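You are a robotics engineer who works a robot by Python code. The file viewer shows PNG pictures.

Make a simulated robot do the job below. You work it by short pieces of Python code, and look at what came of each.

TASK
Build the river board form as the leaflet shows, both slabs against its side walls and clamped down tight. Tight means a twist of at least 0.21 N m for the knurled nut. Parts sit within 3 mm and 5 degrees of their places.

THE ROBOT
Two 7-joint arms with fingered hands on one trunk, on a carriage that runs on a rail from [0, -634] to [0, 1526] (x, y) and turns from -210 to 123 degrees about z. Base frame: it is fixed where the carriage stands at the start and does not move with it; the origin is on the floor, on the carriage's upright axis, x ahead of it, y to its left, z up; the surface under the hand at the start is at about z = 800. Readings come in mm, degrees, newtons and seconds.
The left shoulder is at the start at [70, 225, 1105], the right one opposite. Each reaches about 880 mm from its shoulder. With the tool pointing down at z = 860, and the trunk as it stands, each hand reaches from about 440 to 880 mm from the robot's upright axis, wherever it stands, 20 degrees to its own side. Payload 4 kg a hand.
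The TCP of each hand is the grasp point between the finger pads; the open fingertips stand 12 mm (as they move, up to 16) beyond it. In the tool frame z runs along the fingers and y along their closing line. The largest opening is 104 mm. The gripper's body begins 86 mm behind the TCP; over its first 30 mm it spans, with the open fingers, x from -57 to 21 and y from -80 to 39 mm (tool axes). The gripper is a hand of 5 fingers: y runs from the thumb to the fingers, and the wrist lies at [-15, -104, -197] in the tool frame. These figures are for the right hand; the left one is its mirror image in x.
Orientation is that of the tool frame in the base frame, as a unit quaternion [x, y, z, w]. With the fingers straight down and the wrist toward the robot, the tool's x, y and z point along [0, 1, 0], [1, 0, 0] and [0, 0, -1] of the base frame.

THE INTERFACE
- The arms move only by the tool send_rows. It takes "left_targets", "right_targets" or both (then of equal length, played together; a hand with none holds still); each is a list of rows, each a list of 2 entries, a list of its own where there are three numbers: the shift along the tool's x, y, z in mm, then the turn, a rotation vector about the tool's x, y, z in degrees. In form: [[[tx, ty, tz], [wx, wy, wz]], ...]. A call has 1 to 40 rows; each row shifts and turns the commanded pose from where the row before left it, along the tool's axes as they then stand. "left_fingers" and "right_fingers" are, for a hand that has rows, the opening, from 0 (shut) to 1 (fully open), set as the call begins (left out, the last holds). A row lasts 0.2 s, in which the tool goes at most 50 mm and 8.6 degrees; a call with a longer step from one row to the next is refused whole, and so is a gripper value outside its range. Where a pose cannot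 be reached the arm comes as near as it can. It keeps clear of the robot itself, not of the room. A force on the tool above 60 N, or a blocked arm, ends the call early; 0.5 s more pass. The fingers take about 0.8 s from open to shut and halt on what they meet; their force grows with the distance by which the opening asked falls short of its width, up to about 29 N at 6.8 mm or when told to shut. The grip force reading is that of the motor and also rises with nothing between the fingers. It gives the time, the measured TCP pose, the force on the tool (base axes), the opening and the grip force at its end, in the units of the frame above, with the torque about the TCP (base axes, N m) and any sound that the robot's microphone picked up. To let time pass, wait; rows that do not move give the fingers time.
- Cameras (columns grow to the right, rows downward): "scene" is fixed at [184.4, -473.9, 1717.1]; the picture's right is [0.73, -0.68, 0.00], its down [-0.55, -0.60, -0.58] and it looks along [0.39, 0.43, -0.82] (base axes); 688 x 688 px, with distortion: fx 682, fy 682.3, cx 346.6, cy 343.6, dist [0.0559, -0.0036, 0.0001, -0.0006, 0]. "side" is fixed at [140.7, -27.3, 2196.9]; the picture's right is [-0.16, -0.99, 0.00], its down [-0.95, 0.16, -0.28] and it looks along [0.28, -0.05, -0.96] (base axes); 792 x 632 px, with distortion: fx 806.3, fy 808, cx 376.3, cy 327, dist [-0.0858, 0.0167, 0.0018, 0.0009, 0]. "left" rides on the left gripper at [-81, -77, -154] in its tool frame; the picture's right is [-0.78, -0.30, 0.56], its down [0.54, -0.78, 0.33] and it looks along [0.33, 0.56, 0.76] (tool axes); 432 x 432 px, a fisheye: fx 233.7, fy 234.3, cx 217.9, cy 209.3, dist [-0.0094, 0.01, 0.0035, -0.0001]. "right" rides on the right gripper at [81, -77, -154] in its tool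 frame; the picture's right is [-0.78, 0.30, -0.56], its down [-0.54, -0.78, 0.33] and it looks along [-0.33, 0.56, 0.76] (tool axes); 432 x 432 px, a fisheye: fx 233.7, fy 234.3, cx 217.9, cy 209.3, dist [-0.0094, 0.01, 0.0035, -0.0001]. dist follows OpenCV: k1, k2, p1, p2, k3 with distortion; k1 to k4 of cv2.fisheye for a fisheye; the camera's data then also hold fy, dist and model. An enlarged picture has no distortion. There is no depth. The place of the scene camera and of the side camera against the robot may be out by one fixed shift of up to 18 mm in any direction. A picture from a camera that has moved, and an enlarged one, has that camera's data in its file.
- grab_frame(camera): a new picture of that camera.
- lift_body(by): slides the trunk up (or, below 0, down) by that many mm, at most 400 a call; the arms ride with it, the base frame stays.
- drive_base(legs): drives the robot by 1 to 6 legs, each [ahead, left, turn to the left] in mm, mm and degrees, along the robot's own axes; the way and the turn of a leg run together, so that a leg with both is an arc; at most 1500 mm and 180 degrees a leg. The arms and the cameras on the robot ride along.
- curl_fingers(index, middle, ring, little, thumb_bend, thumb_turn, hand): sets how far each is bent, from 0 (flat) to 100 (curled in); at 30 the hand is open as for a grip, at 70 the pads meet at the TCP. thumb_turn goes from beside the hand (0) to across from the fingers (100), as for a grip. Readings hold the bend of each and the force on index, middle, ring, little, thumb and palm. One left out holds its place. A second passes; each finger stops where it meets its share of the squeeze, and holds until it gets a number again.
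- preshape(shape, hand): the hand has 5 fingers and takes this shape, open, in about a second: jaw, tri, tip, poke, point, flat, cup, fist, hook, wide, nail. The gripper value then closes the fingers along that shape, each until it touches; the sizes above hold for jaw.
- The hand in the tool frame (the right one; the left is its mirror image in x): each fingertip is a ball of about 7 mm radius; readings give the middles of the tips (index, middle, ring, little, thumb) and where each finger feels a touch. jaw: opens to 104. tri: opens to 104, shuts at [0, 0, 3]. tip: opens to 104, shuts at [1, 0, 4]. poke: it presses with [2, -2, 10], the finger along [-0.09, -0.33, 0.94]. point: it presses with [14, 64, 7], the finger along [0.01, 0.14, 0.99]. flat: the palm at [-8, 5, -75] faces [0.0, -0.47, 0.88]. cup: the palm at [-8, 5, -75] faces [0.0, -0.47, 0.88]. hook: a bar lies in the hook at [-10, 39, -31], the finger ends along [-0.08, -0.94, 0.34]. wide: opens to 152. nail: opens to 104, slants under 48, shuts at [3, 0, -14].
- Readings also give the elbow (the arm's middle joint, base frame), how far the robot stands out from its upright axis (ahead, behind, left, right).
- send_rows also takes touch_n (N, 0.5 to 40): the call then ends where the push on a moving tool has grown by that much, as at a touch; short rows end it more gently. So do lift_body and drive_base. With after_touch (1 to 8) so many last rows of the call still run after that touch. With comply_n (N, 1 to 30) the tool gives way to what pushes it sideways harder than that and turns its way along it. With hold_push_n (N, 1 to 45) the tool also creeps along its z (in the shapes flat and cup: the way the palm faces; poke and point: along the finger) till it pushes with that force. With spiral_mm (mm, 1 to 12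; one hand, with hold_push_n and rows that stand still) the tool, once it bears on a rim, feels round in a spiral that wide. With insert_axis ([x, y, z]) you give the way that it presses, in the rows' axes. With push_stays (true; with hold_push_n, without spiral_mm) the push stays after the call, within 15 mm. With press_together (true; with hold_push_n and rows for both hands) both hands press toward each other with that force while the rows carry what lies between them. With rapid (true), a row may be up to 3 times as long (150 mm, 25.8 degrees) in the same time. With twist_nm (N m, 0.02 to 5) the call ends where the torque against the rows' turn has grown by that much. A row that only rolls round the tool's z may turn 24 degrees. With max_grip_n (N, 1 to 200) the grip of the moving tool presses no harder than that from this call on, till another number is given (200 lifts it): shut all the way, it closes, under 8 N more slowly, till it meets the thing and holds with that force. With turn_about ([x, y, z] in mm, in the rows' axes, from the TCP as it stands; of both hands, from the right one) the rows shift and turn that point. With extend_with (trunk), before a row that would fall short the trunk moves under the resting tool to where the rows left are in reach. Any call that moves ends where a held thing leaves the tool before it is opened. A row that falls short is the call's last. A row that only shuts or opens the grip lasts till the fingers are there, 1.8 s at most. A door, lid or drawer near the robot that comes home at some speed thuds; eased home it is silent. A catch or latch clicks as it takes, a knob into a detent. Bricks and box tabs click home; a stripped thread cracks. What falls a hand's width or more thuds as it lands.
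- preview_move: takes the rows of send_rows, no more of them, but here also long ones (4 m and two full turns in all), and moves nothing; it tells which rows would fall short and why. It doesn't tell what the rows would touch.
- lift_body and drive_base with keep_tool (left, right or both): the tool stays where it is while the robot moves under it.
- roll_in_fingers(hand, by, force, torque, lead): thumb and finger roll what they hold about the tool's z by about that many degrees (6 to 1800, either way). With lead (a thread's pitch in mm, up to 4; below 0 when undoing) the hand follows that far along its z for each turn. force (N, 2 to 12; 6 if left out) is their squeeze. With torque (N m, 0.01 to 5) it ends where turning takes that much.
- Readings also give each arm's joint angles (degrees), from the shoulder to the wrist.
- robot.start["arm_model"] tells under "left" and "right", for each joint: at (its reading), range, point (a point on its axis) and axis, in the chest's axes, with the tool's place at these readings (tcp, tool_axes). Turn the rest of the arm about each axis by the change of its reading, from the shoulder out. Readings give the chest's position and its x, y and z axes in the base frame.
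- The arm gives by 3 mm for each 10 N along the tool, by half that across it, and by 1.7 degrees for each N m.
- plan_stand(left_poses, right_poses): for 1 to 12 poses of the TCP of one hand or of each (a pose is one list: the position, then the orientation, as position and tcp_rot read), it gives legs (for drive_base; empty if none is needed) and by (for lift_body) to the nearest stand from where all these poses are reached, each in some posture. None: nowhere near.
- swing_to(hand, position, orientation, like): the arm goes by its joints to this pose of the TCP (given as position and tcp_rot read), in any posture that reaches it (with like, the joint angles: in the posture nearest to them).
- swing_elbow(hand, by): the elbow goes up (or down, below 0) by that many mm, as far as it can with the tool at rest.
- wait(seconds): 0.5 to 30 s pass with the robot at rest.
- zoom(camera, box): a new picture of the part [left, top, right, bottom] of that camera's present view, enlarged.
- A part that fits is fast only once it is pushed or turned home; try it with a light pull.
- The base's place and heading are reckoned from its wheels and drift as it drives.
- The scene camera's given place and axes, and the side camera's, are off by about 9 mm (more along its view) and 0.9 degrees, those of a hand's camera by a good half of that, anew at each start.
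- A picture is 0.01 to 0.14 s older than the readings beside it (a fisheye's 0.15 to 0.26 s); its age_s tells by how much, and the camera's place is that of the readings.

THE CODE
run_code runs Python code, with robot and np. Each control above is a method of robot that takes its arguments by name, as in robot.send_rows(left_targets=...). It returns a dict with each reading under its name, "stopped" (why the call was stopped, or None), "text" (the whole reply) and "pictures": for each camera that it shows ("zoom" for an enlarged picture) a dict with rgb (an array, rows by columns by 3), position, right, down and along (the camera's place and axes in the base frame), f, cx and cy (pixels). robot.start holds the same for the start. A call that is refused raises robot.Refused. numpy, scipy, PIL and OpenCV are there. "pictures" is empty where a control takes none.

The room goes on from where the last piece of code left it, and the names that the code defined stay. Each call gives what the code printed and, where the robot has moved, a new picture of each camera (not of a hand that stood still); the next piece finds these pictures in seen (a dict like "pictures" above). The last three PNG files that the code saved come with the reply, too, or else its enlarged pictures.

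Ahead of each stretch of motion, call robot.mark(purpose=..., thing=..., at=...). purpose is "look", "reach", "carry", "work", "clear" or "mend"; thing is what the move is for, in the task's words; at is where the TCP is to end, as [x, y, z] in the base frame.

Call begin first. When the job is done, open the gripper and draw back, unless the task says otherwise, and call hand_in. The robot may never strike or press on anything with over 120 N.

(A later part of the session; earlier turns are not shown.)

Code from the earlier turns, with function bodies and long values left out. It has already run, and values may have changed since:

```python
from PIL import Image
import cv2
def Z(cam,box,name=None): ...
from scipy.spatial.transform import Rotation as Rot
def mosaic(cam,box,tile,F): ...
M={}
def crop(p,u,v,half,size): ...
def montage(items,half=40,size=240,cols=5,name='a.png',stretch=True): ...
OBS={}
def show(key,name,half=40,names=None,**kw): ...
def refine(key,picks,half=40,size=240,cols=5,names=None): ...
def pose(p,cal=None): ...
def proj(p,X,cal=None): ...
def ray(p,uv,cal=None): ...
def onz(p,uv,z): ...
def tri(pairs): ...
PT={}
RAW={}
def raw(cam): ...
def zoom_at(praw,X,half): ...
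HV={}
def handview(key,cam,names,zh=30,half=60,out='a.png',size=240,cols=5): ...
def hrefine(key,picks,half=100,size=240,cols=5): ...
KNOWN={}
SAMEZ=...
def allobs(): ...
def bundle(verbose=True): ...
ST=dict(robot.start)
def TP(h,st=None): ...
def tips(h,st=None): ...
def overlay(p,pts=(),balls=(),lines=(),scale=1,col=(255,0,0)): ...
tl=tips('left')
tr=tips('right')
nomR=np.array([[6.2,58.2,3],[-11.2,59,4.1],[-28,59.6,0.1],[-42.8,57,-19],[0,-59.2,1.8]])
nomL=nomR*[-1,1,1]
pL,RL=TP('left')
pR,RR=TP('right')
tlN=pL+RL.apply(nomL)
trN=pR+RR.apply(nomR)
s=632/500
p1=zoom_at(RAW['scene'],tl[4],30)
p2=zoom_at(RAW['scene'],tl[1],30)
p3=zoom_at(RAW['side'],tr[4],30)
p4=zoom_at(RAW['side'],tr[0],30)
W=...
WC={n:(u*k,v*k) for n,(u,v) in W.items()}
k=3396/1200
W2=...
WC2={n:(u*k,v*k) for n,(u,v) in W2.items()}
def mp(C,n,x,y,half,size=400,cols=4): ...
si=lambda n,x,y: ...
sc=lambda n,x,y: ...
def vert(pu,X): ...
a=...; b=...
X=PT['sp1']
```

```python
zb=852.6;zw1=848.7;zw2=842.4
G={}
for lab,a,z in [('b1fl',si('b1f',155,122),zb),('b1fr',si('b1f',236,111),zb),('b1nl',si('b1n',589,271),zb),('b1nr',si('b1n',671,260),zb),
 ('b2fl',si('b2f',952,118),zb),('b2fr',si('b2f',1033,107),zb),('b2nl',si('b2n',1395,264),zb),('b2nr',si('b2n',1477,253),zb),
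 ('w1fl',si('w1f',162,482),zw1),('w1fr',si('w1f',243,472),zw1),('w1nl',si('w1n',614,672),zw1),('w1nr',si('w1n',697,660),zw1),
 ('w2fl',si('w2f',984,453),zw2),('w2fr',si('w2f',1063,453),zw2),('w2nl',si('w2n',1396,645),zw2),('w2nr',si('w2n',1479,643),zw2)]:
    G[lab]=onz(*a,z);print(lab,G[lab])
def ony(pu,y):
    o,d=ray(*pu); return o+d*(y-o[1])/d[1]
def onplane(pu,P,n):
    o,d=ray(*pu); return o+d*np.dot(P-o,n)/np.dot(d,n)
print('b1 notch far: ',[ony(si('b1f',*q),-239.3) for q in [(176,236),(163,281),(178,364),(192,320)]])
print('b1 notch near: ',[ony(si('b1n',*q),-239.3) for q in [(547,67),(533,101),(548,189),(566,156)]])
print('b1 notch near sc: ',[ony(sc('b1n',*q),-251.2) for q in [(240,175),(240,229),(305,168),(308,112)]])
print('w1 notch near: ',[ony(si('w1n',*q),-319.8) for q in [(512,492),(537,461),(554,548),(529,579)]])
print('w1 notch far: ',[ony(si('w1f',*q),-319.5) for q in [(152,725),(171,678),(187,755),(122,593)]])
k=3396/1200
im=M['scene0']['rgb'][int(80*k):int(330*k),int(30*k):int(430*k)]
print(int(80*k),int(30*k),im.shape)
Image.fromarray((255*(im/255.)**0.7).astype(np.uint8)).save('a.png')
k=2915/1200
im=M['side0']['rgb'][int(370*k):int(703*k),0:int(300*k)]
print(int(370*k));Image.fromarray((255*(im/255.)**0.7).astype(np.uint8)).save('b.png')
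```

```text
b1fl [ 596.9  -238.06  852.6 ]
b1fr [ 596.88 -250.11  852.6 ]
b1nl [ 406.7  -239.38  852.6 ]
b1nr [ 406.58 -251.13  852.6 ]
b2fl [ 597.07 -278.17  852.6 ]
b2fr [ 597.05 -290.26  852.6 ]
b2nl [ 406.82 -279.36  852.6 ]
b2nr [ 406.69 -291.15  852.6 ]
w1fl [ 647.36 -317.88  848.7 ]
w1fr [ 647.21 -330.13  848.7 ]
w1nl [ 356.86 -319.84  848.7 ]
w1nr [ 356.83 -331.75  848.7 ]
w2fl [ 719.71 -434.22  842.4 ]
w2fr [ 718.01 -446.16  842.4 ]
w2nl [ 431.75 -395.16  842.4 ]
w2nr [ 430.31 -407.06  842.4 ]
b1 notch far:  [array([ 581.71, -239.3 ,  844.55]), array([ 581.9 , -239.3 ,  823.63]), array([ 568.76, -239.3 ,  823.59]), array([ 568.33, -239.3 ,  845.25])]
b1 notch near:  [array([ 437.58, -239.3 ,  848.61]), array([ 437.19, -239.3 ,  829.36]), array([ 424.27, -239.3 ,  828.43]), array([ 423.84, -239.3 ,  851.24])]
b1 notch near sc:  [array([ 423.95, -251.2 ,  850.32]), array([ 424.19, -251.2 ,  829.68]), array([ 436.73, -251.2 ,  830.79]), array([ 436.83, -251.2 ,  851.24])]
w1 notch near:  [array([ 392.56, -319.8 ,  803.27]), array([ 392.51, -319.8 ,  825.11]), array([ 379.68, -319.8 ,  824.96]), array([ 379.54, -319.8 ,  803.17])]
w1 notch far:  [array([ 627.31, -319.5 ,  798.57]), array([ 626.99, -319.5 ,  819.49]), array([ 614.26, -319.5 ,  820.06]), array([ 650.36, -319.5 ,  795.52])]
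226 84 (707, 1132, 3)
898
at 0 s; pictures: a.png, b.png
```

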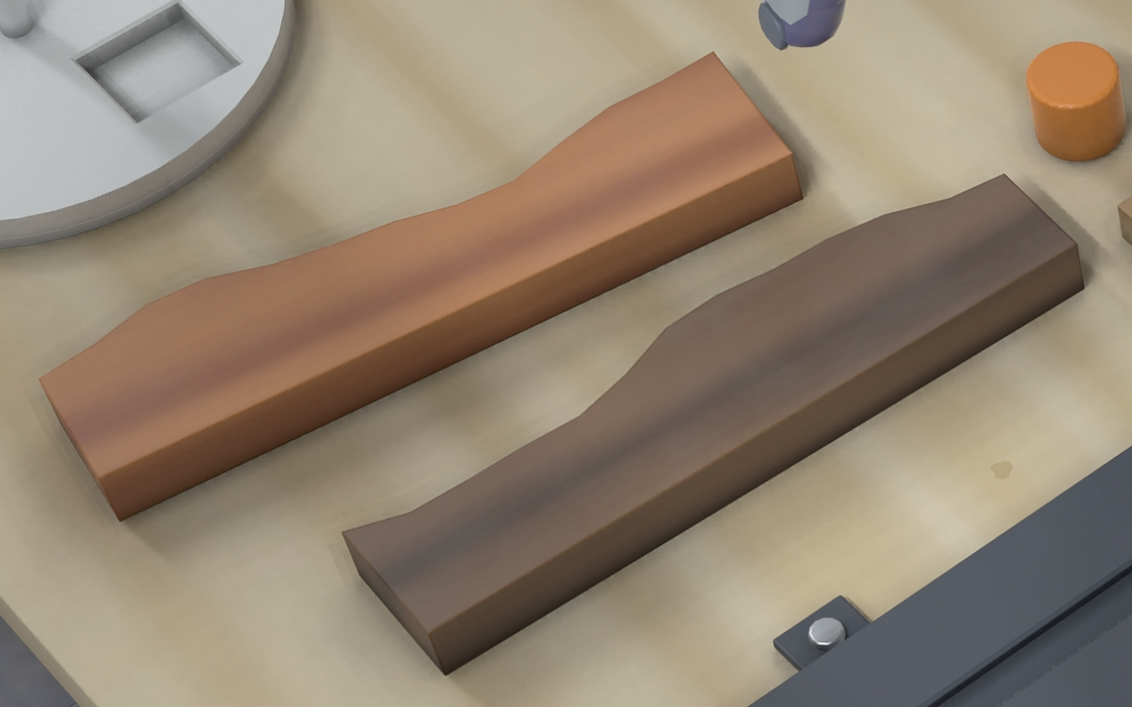

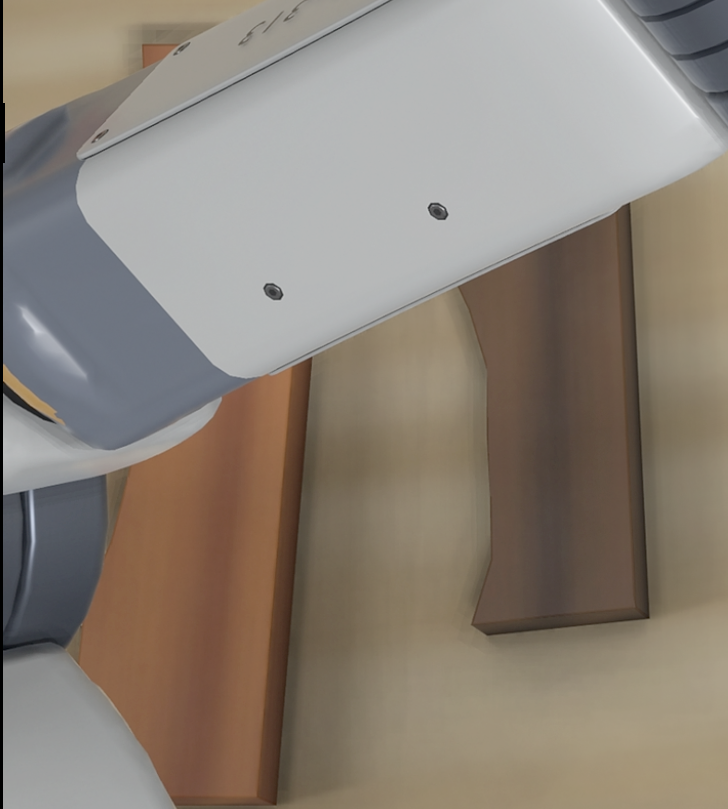

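```python
S0=M['scene0'];o_=np.array([84,226])
s_=lambda x,y:(S0,o_+[x,y]); d_=lambda x,y:(M['side0'],np.array([x,y+898.]))
print('dark near straight top',*tri([s_(427,632),d_(636,607)]),'bot',*tri([s_(445,674),d_(649,618)]))
print('dark near live top',*tri([s_(342,533),d_(472,624)]))
print('red near straight top',*tri([s_(101,478),d_(260,796)]),'bot',*tri([s_(120,520),d_(277,804)]))
zs=817.2
darkO=np.array([onz(*s_(*q),zs) for q in [(427,632),(1077,243),(1004,174),(948,198),(886,214),(826,240),(773,269),(716,295),(666,328),(626,374),(581,415),(524,447),(466,481),(412,512),(342,533)]])
redO=np.array([onz(*s_(*q),zs) for q in [(101,478),(792,153),(714,52),(662,81),(609,107),(563,143),(516,180),(459,205),(395,221),(337,243),(276,264),(206,279),(145,306),(94,346),(39,380)]])
for O in (darkO,redO):
    e=(O[1]-O[0]);L=np.linalg.norm(e);e/=L;n=np.array([-e[1],e[0],0])
    print(O[0],O[1],L,np.degrees(np.arctan2(e[1],e[0])));print(np.c_[(O-O[0])@e,(O-O[0])@n].T)
p=Z('side',[360,180,422,228]);Image.fromarray(p['rgb']).save('a.png')
```

```text
dark near straight top [400.   218.41 817.44] [np.float64(0.05753888463303255), np.float64(0.057538884633011114)] bot [400.27 218.8  797.17] [np.float64(0.07549685373316284), np.float64(0.07549685373300213)]
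dark near live top [402.18 264.94 815.74] [np.float64(0.1338267054129618), np.float64(0.133826705412915)]
red near straight top [362.65 326.95 816.56] [np.float64(0.19302637736015038), np.float64(0.1930263773601734)] bot [362.62 327.51 797.21] [np.float64(0.013019612684731542), np.float64(0.013019612684603988)]
[400.  218.6 817.2] [618.75 209.69 817.2 ] 218.93254364687945 -2.3321687970607092
[[  0.   218.93 218.58 200.4  182.83 163.61 145.47 127.29 109.36  91.2   73.24  54.72  35.81  18.53  -0.14]
 [  0.    -0.    36.24  39.13  45.74  48.67  49.27  51.58  50.31  43.05  38.4   38.82  38.8   38.99  45.13]]
[362.72 326.38 817.2 ] [578.7  295.53 817.2 ] 218.16336647380714 -8.12900938095315
[[  0.   218.16 218.36 199.8  181.76 163.81 145.68 127.44 109.2   91.52  73.43  54.27  35.53  17.42  -0.5 ]
 [  0.     0.    50.55  48.61  47.98  42.47  36.83  37.3   42.21  43.9   46.44  52.62  52.95  46.99  43.9 ]]
at 0 s; pictures: a.png
```

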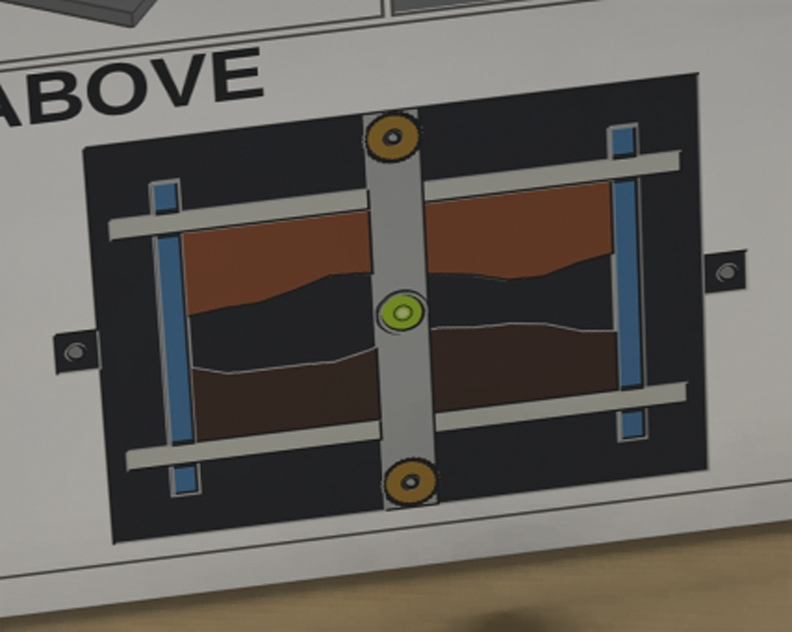

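```python
from scipy.spatial.transform import Slerp
from scipy.interpolate import BSpline
R_DOWN=Rot.from_matrix(np.array([[0,1,0],[1,0,0],[0,0,-1]],float).T)
def RY(yaw,tilt=None):
    R=Rot.from_euler('z',yaw,degrees=True)*R_DOWN
    return R if tilt is None else R*Rot.from_rotvec(np.radians(tilt))
def yaw_of(R):
    v=(R*R_DOWN.inv()); return v.as_euler('zyx',degrees=True)
def polyround(P,rad):
    """polyline with rounded corners -> dense points and waypoint parameter"""
    P=[np.array(p,float) for p in P]; pts=[P[0]];par=[0.]
    for i in range(1,len(P)-1):
        a,b,c=P[i-1],P[i],P[i+1]; la=np.linalg.norm(b-a);lc=np.linalg.norm(c-b)
        r=rad[i-1] if np.ndim(rad) else rad
        ra=min(r,la*(0.5 if i>1 else 0.9));rc=min(r,lc*(0.5 if i<len(P)-2 else 0.9))
        A=b+(a-b)*ra/max(la,1e-9);C=b+(c-b)*rc/max(lc,1e-9)
        for t in np.linspace(0,1,15):
            pts.append((1-t)**2*A+2*t*(1-t)*b+t*t*C); par.append((1-t)**2*(i-ra/max(la,1e-9))+2*t*(1-t)*i+t*t*(i+rc/max(lc,1e-9)))
    pts.append(P[-1]);par.append(len(P)-1.)
    pts=np.array(pts);par=np.array(par)+np.arange(len(par))*1e-9
    u=np.linspace(0,len(P)-1,600); return np.c_[[np.interp(u,par,pts[:,k]) for k in range(3)]].T,u
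def plan(p0,R0,wps,step=42,turn=8.0,rad=50,n=None,ease=True):
    P=[p0]+[np.array(w[0],float) for w in wps]; Rs=[R0]
    for w in wps: Rs.append(w[1] if w[1] is not None else Rs[-1])
    pts,u=polyround(P,rad); sl=Slerp(np.arange(len(P)),Rot.concatenate(Rs)); RR=sl(u)
    ds=np.linalg.norm(np.diff(pts,axis=0),axis=1); da=np.degrees((RR[:-1].inv()*RR[1:]).magnitude())
    c=np.r_[0,np.cumsum(np.maximum(ds/step,da/turn)+1e-9)]
    ramp=2 if ease else 0
    if n is None: n=max(1,int(np.ceil(c[-1]))+(ramp if c[-1]>1.0 else 0))
    w=np.minimum(1,np.minimum((np.arange(n)+0.75)/2.5,(n-np.arange(n)-0.25)/2.5)) if ease else np.ones(n)
    uu=np.interp(np.cumsum(w)/w.sum()*c[-1],c,u); uu=np.clip(uu,0,len(P)-1)
    return np.c_[[np.interp(uu,u,pts[:,k]) for k in range(3)]].T,sl(uu)
def torows(p0,R0,ps,Rs):
    rows=[];p=p0;R=R0
    for q,Q in zip(ps,Rs):
        rows.append([R.inv().apply(q-p).tolist(),np.degrees((R.inv()*Q).as_rotvec()).tolist()]);p=q;R=Q
    return rows
def mkrows(h,wps,**kw):
    p0,R0=TP(h); return torows(p0,R0,*plan(p0,R0,wps,**kw))
LOG=[]
def rep(r,hands=('left','right')):
    global ST
    ST.update({k:v for k,v in r.items() if k not in('pictures',)}); LOG.append({k:v for k,v in r.items() if k!='pictures'})
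    print('t',r.get('time_s'),'stopped:',r.get('stopped'),'|',r['text'].split('\n')[0][:300] if not r['text'].startswith('time_s') else '', {k:v for k,v in r.items() if 'sound' in k or 'mean' in k})
    for h in hands:
        p,R=TP(h); print(' ',h,p,'ypr',yaw_of(R),'F',r[h+'_force'],'T',r[h+'_wrist_torque'],'w',r[h+'_width'],'g',r[h+'_finger_force'],r[h+'_finger forces'],'q',r[h+'_joint angles'])
    return r
def go(h,wps,fingers=None,pk={},**kw):
    rows=mkrows(h,wps,**pk); a={h+'_targets':rows}
    if fingers is not None: a[h+'_fingers']=fingers
    return rep(robot.send_rows(**a,**kw),[h])
def both_rows(wl,wr,pkl={},pkr={}):
    n=max(len(mkrows('left',wl,**pkl)),len(mkrows('right',wr,**pkr)))
    return mkrows('left',wl,n=n,**pkl),mkrows('right',wr,n=n,**pkr)
def prev(h,wps,**pk):
    print(robot.preview_move(**{h+'_targets':mkrows(h,wps,**pk)})['text'])
b1c=(G['b1fl']+G['b1fr']+G['b1nl']+G['b1nr'])/4;b2c=(G['b2fl']+G['b2fr']+G['b2nl']+G['b2nr'])/4
print(b1c,b2c)
prev('right',[((500,-260,960),RY(90)),((501.8,-244.7,838),RY(90.3)),((501.8,-244.7,930),None),((485,103.6,930),None),((485,103.6,842),None)])
prev('left',[((473,332,980),RY(-98)),((473,332,812),None)])
```

```text
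[ 501.77 -244.67  852.6 ] [ 501.91 -284.74  852.6 ]
right hand would fall short: row 22, 23, 24, 25, 26, 27 (row 22: joint 1, 2 at its end (1 is at the shoulder); short by 32.0 mm and 0.0 degrees; another posture of the arm reaches the last pose; with extend_with the robot looks for a place from which the rows are in reach)
right fingertips at the last pose, as now bent (base frame): [[476.0, 160.0, 839.0], [493.0, 161.0, 838.0], [510.0, 161.0, 842.0], [525.0, 160.0, 861.0], [483.0, 43.0, 840.0]]
every row is in reach
left fingertips at the last pose, as now bent (base frame): [[460.0, 276.0, 810.0], [477.0, 273.0, 809.0], [494.0, 269.0, 813.0], [509.0, 270.0, 832.0], [482.0, 391.0, 811.0]]
at 0 s; pictures: scene, side
```

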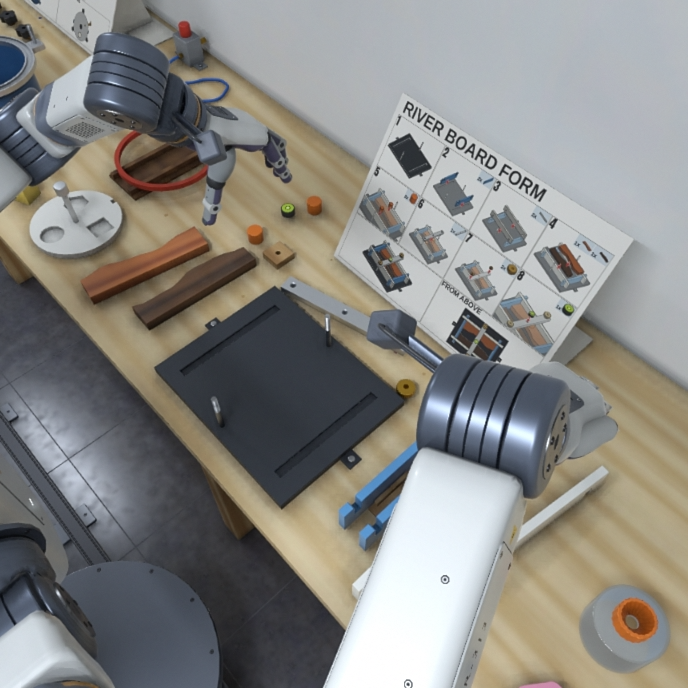

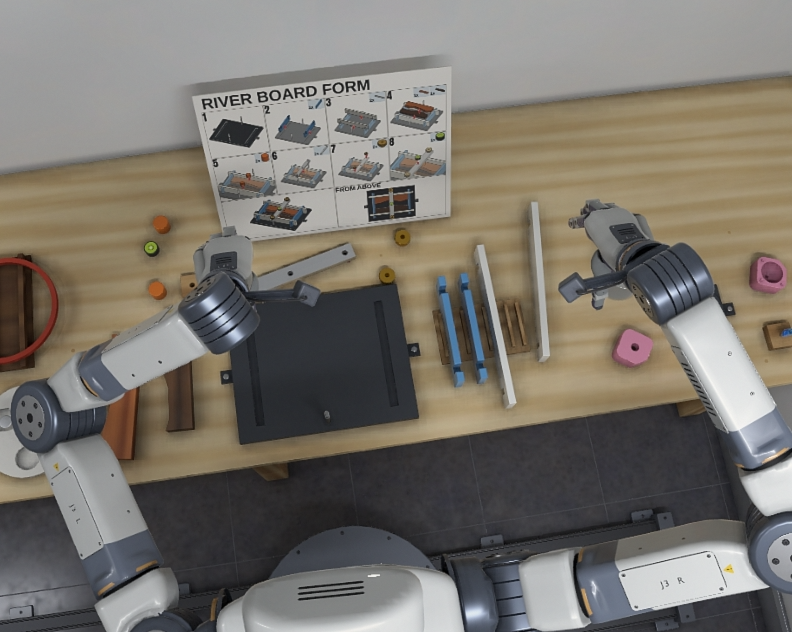

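```python
AM=robot.start['arm_model']
def fk(h,q,chest=None,full=False):
    m=AM[h]; chest=np.array(ST['chest position']) if chest is None else np.array(chest,float)
    R=np.eye(3);t=np.zeros(3);pts=[];axs=[]
    for i in range(7):
        a=np.array(m['axis'][i]);a=a/np.linalg.norm(a);p=np.array(m['point'][i])
        pts.append(R@p+t+chest);axs.append(R@a)
        Ri=cv2.Rodrigues(a*np.radians(q[i]-m['at'][i]))[0]
        t=R@(p-Ri@p)+t;R=R@Ri
    P=R@np.array(m['tcp'])+t+chest;Rt=R@np.array(m['tool_axes']).T
    return (P,Rt,np.array(pts),np.array(axs)) if full else (P,Rt)
LIM=np.array(AM['right']['range'])
def ik(h,p,R,q0,chest=None,it=150,center=0.0):
    q=np.array(q0,float);Rm=R.as_matrix();mid=LIM.mean(1);rng=(LIM[:,1]-LIM[:,0])/2
    for k in range(it):
        P,Rt,pts,axs=fk(h,q,chest,True)
        e=np.r_[p-P,200*cv2.Rodrigues(Rm@Rt.T)[0].ravel()]
        J=np.vstack([np.cross(axs,P-pts).T,200*axs.T])
        Ji=J.T@np.linalg.inv(J@J.T+np.eye(6)*100)
        dq=Ji@e
        if center and k<it-15: dq+=(np.eye(7)-Ji@J)@(-center*((q-mid)/rng)**5)
        dq=np.degrees(dq);dq*=min(1,15/np.abs(dq).max()) if np.abs(dq).max()>0 else 1
        q=np.clip(q+dq,LIM[:,0],LIM[:,1])
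        if not center and np.linalg.norm(e)<0.05:break
    return q,np.linalg.norm(e)
def sols(h,p,R,chest=None,n=25):
    rs=np.random.RandomState(0);out=[]
    for _ in range(n):
        q,e=ik(h,np.array(p,float),R,rs.uniform(LIM[:,0],LIM[:,1]),chest,center=0.3)
        if e<1 and not any(np.abs(q-o).max()<20 for o in out): out.append(q)
    for q in out:
        print('   ',q.round(0),'margin',np.minimum(q-LIM[:,0],LIM[:,1]-q).min().round(0),'elbow',fk(h,q,chest,True)[2][3].round(0))
    return out
for lab,p,y in [('b1',(502,-245,838),90),('gL',(485,104,842),90),('w2',(575,-420,830),82),('wallF',(557,-13,842),0),('wallN',(413,-13,842),0),('dark',(510,238,808),88),('nutN',(379,-13,885),0),('nutN45',(379,-13,885),45)]:
    print(lab);sols('right',p,RY(y),n=14)
```

```text
b1
    [ 75.  62. -81.  97. -65.  66. 117.] margin 47.0 elbow [ 243. -515. 1061.]
    [114. -18. 136.  97.  84.  86.  23.] margin 5.0 elbow [ 376. -131. 1223.]
    [ 57.  58. -57.  97. 105. -76. -60.] margin 39.0 elbow [ 238. -505. 1009.]
    [ 113.  -19.  135.   97.  -96.  -87. -157.] margin 4.0 elbow [ 376. -130. 1221.]
gL
    [ 110.    7. -128.   91.  -37.   24.  136.] margin 19.0 elbow [ 393. -249. 1211.]
    [ 69.  15. -75.  91.  82. -65. -20.] margin 38.0 elbow [ 383. -295.  992.]
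w2
    [ 77.  59. -82.  59. -57.  80.  93.] margin 35.0 elbow [ 257. -506. 1064.]
    [ 63.  56. -55.  59. 108. -88. -84.] margin 27.0 elbow [ 256. -498. 1022.]
    [  95.    5.  115.   59.  -85. -101. -144.] margin 14.0 elbow [ 407. -271. 1124.]
    [ 97.   6. 120.  59.  89.  98.  36.] margin 17.0 elbow [ 405. -277. 1138.]
wallF
    [  95.   21. -107.  105. -128.   73.  -86.] margin 36.0 elbow [ 393. -330. 1128.]
    [ 80.  23. -90. 105.  44. -83.  84.] margin 32.0 elbow [ 386. -341. 1052.]
wallN
    [ 102.   17. -115.  130. -129.   83.  -60.] margin 14.0 elbow [ 394. -309. 1168.]
    [  10.  -13.  -37.  130.  -28. -112.   19.] margin 3.0 elbow [ 145. -136.  785.]
dark
    [  85.   -8. -102.   63.  -74.   43.  156.] margin 15.0 elbow [ 402. -157. 1073.]
    [ 70.  -8. -79.  63.  80. -58. -23.] margin 15.0 elbow [ 385. -157.  996.]
nutN
    [ 112.   15. -112.  136. -119.   83.  -54.] margin 8.0 elbow [ 382. -296. 1222.]
nutN45
    [  92.   37.  -97.  137. -126.   66. -116.] margin 7.0 elbow [ 353. -415. 1112.]
    [ 80.  37. -86. 137.  53. -73.  58.] margin 7.0 elbow [ 348. -416. 1059.]
at 0 s; pictures: none, as the robot has not moved
```

```python
q,e=ik('right',np.array([501.8,-246,990.]),RY(90.3),[62,58,-57,97,105,-76,-60]);print(q,e,fk('right',q,full=True)[2][3])
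q0=np.array(ST['right_joint angles'])
for t in np.linspace(0,1,6): P,_,pts,_=fk('right',q0+(q-q0)*t,full=True);print(P,pts[3])
robot.mark(purpose='reach',thing='first blue end wall',at=[501.8,-244.7,838])
r=rep(robot.swing_to(hand='right',position=[501.8,-246,990.],orientation=RY(90.3).as_quat().tolist(),like=q.tolist()))
print(r['text'])
```

```text
[ 73.92  57.08 -53.51  95.96 112.93 -90.37 -49.21] 0.0006230236650635652 [ 263.89 -501.57 1062.02]
[ 481.24 -398.06 1168.26] [  87.1  -518.45 1277.44]
[ 452.21 -455.19 1119.55] [  63.06 -549.94 1207.12]
[ 447.19 -454.82 1058.7 ] [  76.01 -564.21 1134.91]
[ 463.53 -407.14 1011.07] [ 122.35 -560.41 1078.58]
[ 486.38 -330.53  989.05] [ 190.51 -538.99 1052.05]
[ 501.8 -246.   990. ] [ 263.89 -501.57 1062.02]
t 3.1 stopped: None |  {}
  left [ 535.1   68.3 1112.7] ypr [-0.   -0.08 -0.08] F [0.8, 0.4, 0.1] T [-0.03, -0.02, 0.01] w 103.6 g 0.0 [0.1, 0.1, 0.0, 0.0, 0.1, 0.0] q [90.4, 22.1, -53.1, 103.6, 59.1, -115.1, 63.3]
  right [ 500.9 -244.6  990.9] ypr [90.34  0.   -0.  ] F [0.5, 0.1, 0.4] T [-0.03, -0.01, -0.01] w 103.6 g 0.1 [0.0, 0.0, 0.1, 0.2, 0.1, 0.0] q [71.8, 56.3, -50.4, 96.1, 111.7, -91.7, -48.5]
time_s: 3.1
left_position: [535.1, 68.3, 1112.7]
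left_tcp_rot: [0.707, 0.707, 0.0, 0.001]
left_force: [0.8, 0.4, 0.1]
left_wrist_torque: [-0.03, -0.02, 0.01]
left_width: 103.6
left_finger_force: 0.0
left_shape: jaw
left_bend: [30.0, 30.0, 30.0, 30.0, 30.0, 97.0]
left_finger forces: [0.1, 0.1, 0.0, 0.0, 0.1, 0.0]
left_fingertips: [[-5.9, 57.7, 2.6], [10.6, 58.6, 4.4], [27.3, 60.0, 0.1], [42.6, 56.9, -19.6], [0.3, -58.7, 1.7]]
left_joint angles: [90.4, 22.1, -53.1, 103.6, 59.1, -115.1, 63.3]
left_elbow: [389.6, 339.8, 1120.2]
right_position: [500.9, -244.6, 990.9]
right_tcp_rot: [-0.003, 1.0, 0.0, 0.0]
right_force: [0.5, 0.1, 0.4]
right_wrist_torque: [-0.03, -0.01, -0.01]
right_width: 103.6
right_finger_force: 0.1
right_shape: jaw
right_bend: [30.0, 30.0, 30.0, 30.0, 30.0, 97.0]
right_finger forces: [0.0, 0.0, 0.1, 0.2, 0.1, 0.0]
right_fingertips: [[6.4, 57.8, 2.9], [-11.4, 59.2, 4.0], [-28.6, 59.2, 0.2], [-42.8, 57.0, -18.8], [0.0, -59.2, 1.7]]
right_joint angles: [71.8, 56.3, -50.4, 96.1, 111.7, -91.7, -48.5]
right_elbow: [264.5, -499.0, 1053.0]
trunk travel left (down, up): [-600.0, 340.0]
robot x, y, heading: [-5.5, 0.5, 0.1]
stands out: [613.0, 228.0, 1746.0, 854.0]
chest position: [-0.3, -1.3, 1105.9]
chest axes: [[1.0, 0.0, 0.0001], [0.0, 1.0, 0.0002], [-0.0001, -0.0002, 1.0]]
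at 3 s; pictures: scene, right, side
```

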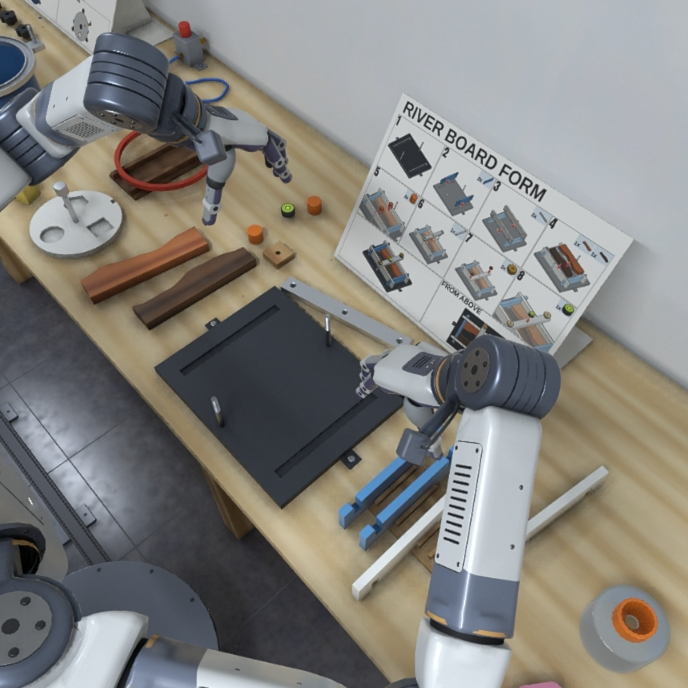

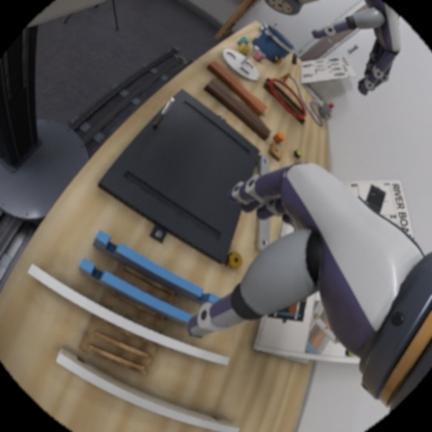

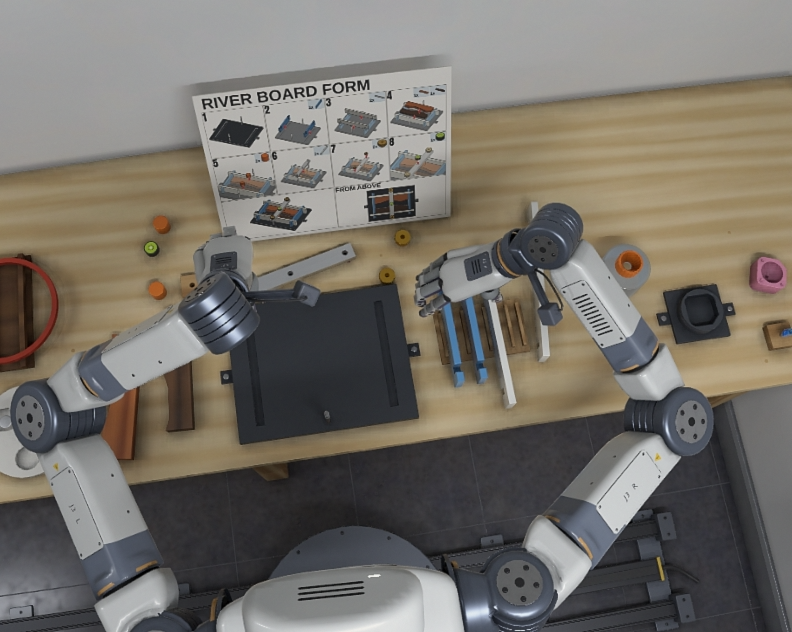

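```python
for n,a in dict(b1fl=si('b1f',155,122),b1fr=si('b1f',236,111),b1nl=si('b1n',589,271),b1nr=si('b1n',671,260),b2nl=si('b2n',1395,264),b2nr=si('b2n',1477,253),w1nl=si('w1n',614,672),w1nr=si('w1n',697,660),w1fl=si('w1f',162,482),w1fr=si('w1f',243,472),w2nl=si('w2n',1396,645),w2nr=si('w2n',1479,643),w2fl=si('w2f',984,453),w2fr=si('w2f',1063,453),b2fl=si('b2f',952,118),b2fr=si('b2f',1033,107)).items():
    OBS['side0'][n]=a[1];PT[n]=G[n].copy()
for n,a in dict(b1nl=sc('b1n',88,191),b1nr=sc('b1n',147,251),b2nl=sc('b2n',486,196),b2nr=sc('b2n',547,256),w1nl=sc('w1n',923,187),w1nr=sc('w1n',987,256),w2fl=sc('w2f',1470,72),w2fr=sc('w2f',1532,134)).items():
    OBS['scene0'][n]=a[1]
SAMEZ+= [['b1fl','b1fr','b1nl','b1nr','b2nl','b2nr','b2fl','b2fr'],['w1nl','w1nr','w1fl','w1fr'],['w2nl','w2nr','w2fl','w2fr']]
handview('R1','right',['boltR','nut1','studN','pNR','pNL','gRnl','gRfr','level','block','barL','b1nr','b2nr','w1nr','w1fr','w2nr'],half=60,out='a.png')
```

```text
R1 ['boltR', 'nut1', 'studN', 'pNR', 'pNL', 'gRnl', 'gRfr', 'level', 'block', 'barL', 'b1nr', 'b2nr', 'w1nr', 'w1fr', 'w2nr']
at 3 s; pictures: a.png
```

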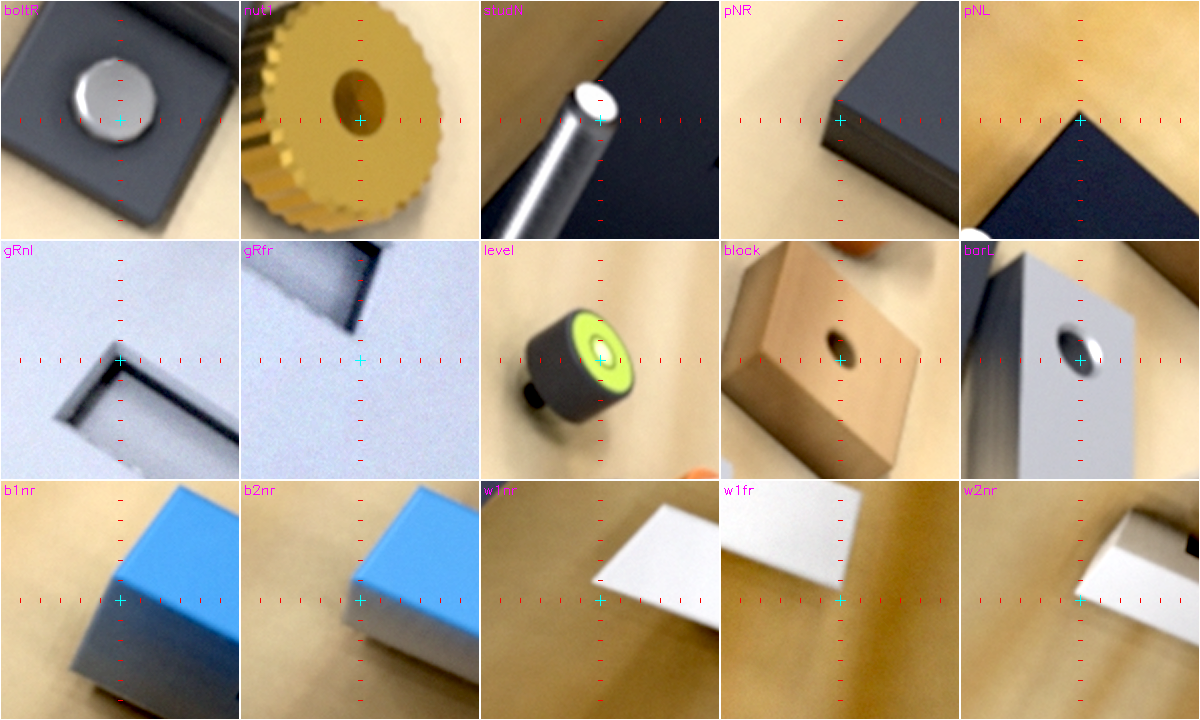

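```python
hrefine('R1',dict(boltR=(117,99),nut1=(359,102),studN=(597,102),pNR=(834,100),pNL=(1081,111),gRnl=(113,340),gRfr=(355,338),level=(603,352),block=(841,349),barL=(1080,352),b1nr=(113,577),b2nr=(351,580),w1nr=(591,582),w1fr=(841,591),w2nr=(1074,595)),half=60)
bundle(2)
```

```text
scene [14.45 12.24 -4.68] [-0.4  -0.01  0.13]
side [10.69  0.9  10.04] [-0.35  0.63 -1.03]
left [ 1.68  5.78 -0.93] [ 0.08  0.54 -0.15]
right [-5.15 -1.63  5.83] [ 0.08 -0.29 -0.12]
rms 0.17221196449881854 [('R1', 'gRfr', np.float64(0.5)), ('L0', 'pNL', np.float64(0.5)), ('L0', 'tl0t', np.float64(0.4)), ('R1', 'barL', np.float64(0.4)), ('sc_t0', 'tl0t', np.float64(0.4)), ('R0', 'studF', np.float64(0.3))]
L0 [ 0.02  0.06 -0.01] [ 0.    0.02 -0.01]
R0 [-0.18 -0.35  0.02] [-0.01 -0.03  0.  ]
R1 [0.12 0.32 0.03] [ 0.01  0.02 -0.01]
b1fl [ 595.48 -238.01  854.17] [0.85 0.64 1.36]
b1fr [ 595.44 -250.05  854.17] [0.86 0.64 1.36]
b1nl [ 405.37 -239.02  854.17] [0.65 0.57 1.36]
b1nr [ 405.4  -250.77  854.17] [0.63 0.56 1.35]
b2fl [ 595.58 -278.09  854.17] [0.87 0.66 1.36]
b2fr [ 595.54 -290.17  854.17] [0.88 0.67 1.36]
b2nl [ 405.46 -279.01  854.17] [0.67 0.59 1.36]
b2nr [ 405.5  -290.73  854.18] [0.66 0.57 1.36]
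barL [630.22 122.41 812.99] [0.97 1.03 1.39]
barM [655.3   19.61 813.02] [0.92 0.82 1.39]
barR [680.83 -83.59 813.03] [0.93 0.7  1.39]
block [659.38 197.95 811.97] [1.11 1.2  1.52]
boltL [484.56 154.86 804.64] [0.86 1.08 1.4 ]
boltR [ 484.66 -179.96  804.63] [0.65 0.57 1.39]
gLfl [580.67 111.22 813.41] [0.95 1.03 1.3 ]
gLfr [580.87  96.14 813.41] [0.94 1.   1.3 ]
gLnl [387.54 110.96 813.4 ] [0.78 1.01 1.3 ]
gRfl [ 580.93 -121.35  813.42] [0.78 0.62 1.3 ]
gRfr [ 580.59 -136.03  813.43] [0.75 0.58 1.29]
gRnl [ 387.64 -121.64  813.42] [0.62 0.65 1.29]
gRnr [ 387.61 -136.45  813.42] [0.64 0.65 1.3 ]
level [739.41 265.64 820.46] [1.33 1.41 1.57]
nut1 [ 624.69 -152.87  816.65] [0.81 0.6  1.37]
nut2 [ 693.97 -192.31  816.63] [0.96 0.65 1.38]
pFL [606.29 142.53 813.42] [0.97 1.03 1.3 ]
pFR [ 606.49 -167.76  813.38] [0.79 0.61 1.3 ]
pNL [362.02 142.1  813.39] [0.8  1.07 1.29]
pNR [ 362.45 -168.1   813.43] [0.64 0.63 1.29]
sp1 [657.87 260.79 822.34] [1.2  1.35 1.65]
sp2 [785.35 244.28 822.33] [1.41 1.37 1.66]
studF [590.24 -12.61 892.6 ] [0.76 0.68 1.13]
studFb [590.38 -12.56 813.44] [0.8  0.72 1.29]
studN [378.13 -12.82 892.63] [0.61 0.74 1.13]
studNb [378.08 -12.82 813.41] [0.65 0.77 1.3 ]
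tl0i [ 593.57   62.09 1110.66] [0.66 0.64 0.77]
tl0m [ 594.32   79.97 1108.74] [0.66 0.66 0.72]
tl0r [ 595.     96.43 1112.95] [0.68 0.69 0.74]
tl0t [ 475.45   68.74 1110.44] [0.59 0.69 0.78]
tr0i [ 540.15 -391.25 1164.17] [0.64 0.54 0.79]
tr0m [ 540.74 -408.54 1163.  ] [0.75 0.63 0.8 ]
tr0r [ 541.45 -425.16 1166.99] [0.74 0.67 0.78]
tr0t [ 420.29 -397.35 1165.61] [0.59 0.6  0.9 ]
w1fl [ 645.51 -317.72  850.84] [1.   0.74 1.38]
w1fr [ 645.53 -330.01  850.85] [1.02 0.68 1.38]
w1nl [ 355.43 -319.26  850.84] [0.73 0.65 1.38]
w1nr [ 355.48 -331.12  850.83] [0.72 0.64 1.37]
w2fl [ 717.67 -434.21  844.13] [1.21 0.89 1.62]
w2fr [ 716.01 -446.03  844.14] [1.22 0.91 1.62]
w2nl [ 430.2  -394.68  844.13] [0.85 0.77 1.63]
w2nr [ 428.7  -406.65  844.13] [0.79 0.76 1.63]
at 3 s; pictures: none, as the robot has not moved
```

```python
def ctr(n): return sum(PT[n+s] for s in('fl','fr','nl','nr'))/4
def ang(n):
    d=PT[n+'fl']+PT[n+'fr']-PT[n+'nl']-PT[n+'nr']; return np.degrees(np.arctan2(d[1],d[0]))
for n in('b1','b2','w1','w2','gR'):print(n,ctr(n),ang(n))
c=ctr('b1')
rl,rr=both_rows([((472,332,985),RY(-98))],[((c[0],c[1],839),RY(90.25))])
print(len(rl),robot.preview_move(left_targets=rl,right_targets=rr)['text'])
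robot.mark(purpose='reach',thing='first blue end wall',at=[c[0],c[1],839])
r=rep(robot.send_rows(left_targets=rl,right_targets=rr,left_fingers=0.63,right_fingers=0.25))
```

```text
b1 [ 500.42 -244.46  854.17] 0.2596877575652857
b2 [ 500.52 -284.5   854.18] 0.22318372400318287
w1 [ 500.48 -324.53  850.84] 0.2612007129585367
w2 [ 573.15 -420.39  844.13] -7.816231535411606
gR [ 484.19 -128.87  813.42] 0.10592791721285887
15 every row is in reach
left fingertips at the last pose, as now bent (base frame): [[459.0, 276.0, 982.0], [476.0, 272.0, 981.0], [493.0, 269.0, 985.0], [508.0, 270.0, 1004.0], [482.0, 391.0, 983.0]]
right fingertips at the last pose, as now bent (base frame): [[496.0, -188.0, 835.0], [513.0, -187.0, 834.0], [530.0, -187.0, 838.0], [545.0, -189.0, 857.0], [502.0, -305.0, 836.0]]
t 6.5 stopped: None |  {}
  left [471.5 334.1 985. ] ypr [-97.8    0.14  -0.34] F [0.0, 0.2, 0.1] T [0.0, 0.0, 0.01] w 66.4 g 0.1 [0.0, 0.0, 0.0, 0.0, 0.0, 0.1] q [62.2, 62.4, -37.7, 92.3, 114.6, -103.9, -63.2]
  right [ 503.1 -246.3  840.2] ypr [90.23  0.   -0.  ] F [-0.1, 0.3, 0.9] T [0.03, -0.04, -0.01] w 27.7 g 0.1 [0.1, 0.0, 0.0, 0.1, 0.1, 0.0] q [55.9, 57.7, -55.1, 96.2, 104.8, -77.2, -59.9]
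at 7 s; pictures: scene, right, left, side
```

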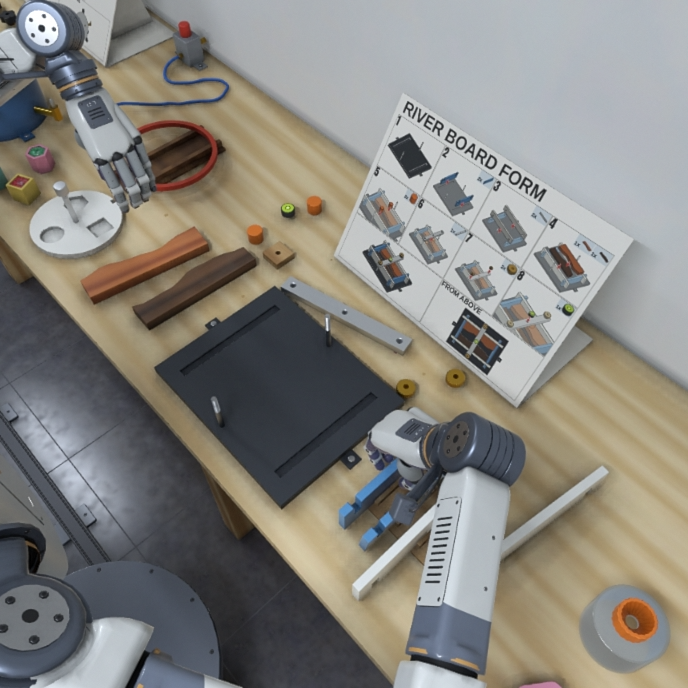

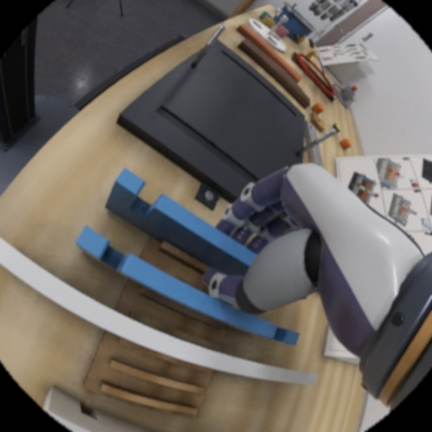

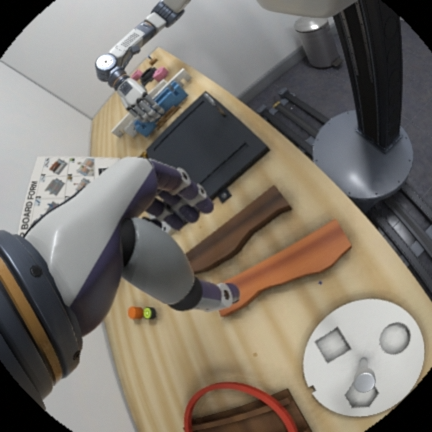

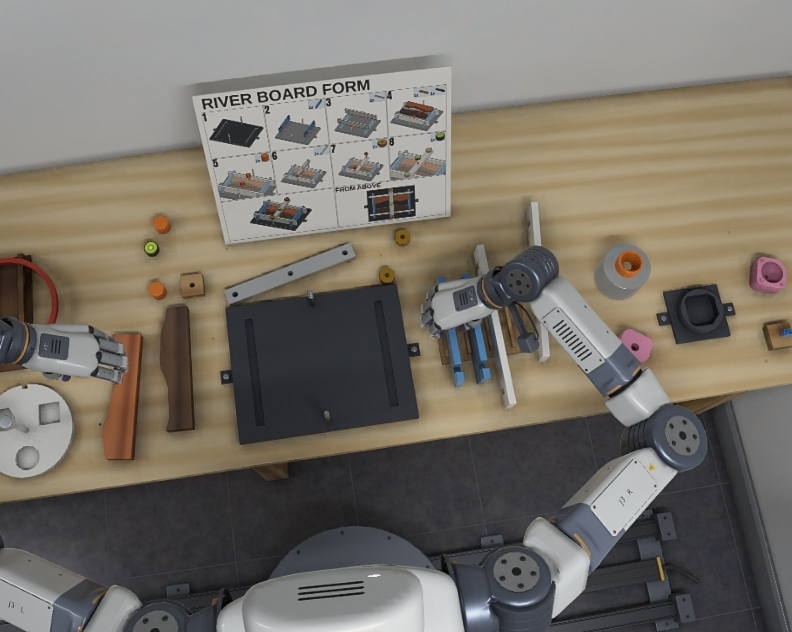

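```python
handview('R2','right',['boltR','studF','studN','pNR','pNL','gRnl','gLfl','level','block','barL','b1nr','b2nr','b2fr','w1fr','w2nl'],half=60,out='a.png')
handview('L1','left',['boltL','studN','pNR','pNL','gLnl','gRnl','level','sp2','b1nl','w1nl'],half=60,out='b.png')
print(ST['right_fingertips'],ST['chest position'],fk('right',ST['right_joint angles'])[0])
```

```text
R2 ['boltR', 'studF', 'studN', 'pNR', 'pNL', 'gRnl', 'gLfl', 'level', 'block', 'barL', 'b1nr', 'b2nr', 'b2fr', 'w1fr', 'w2nl']
L1 ['boltL', 'studN', 'pNR', 'pNL', 'gLnl', 'gRnl', 'level', 'sp2', 'b1nl', 'w1nl']
[[6.4, 20.1, 4.8], [-11.0, 19.7, 3.3], [-26.8, 20.6, 0.8], [-43.2, 23.6, -11.6], [0.2, -20.1, 3.4]] [-0.1, -1.1, 1105.6] [ 502.8  -247.39  839.95]
at 7 s; pictures: a.png, b.png
```

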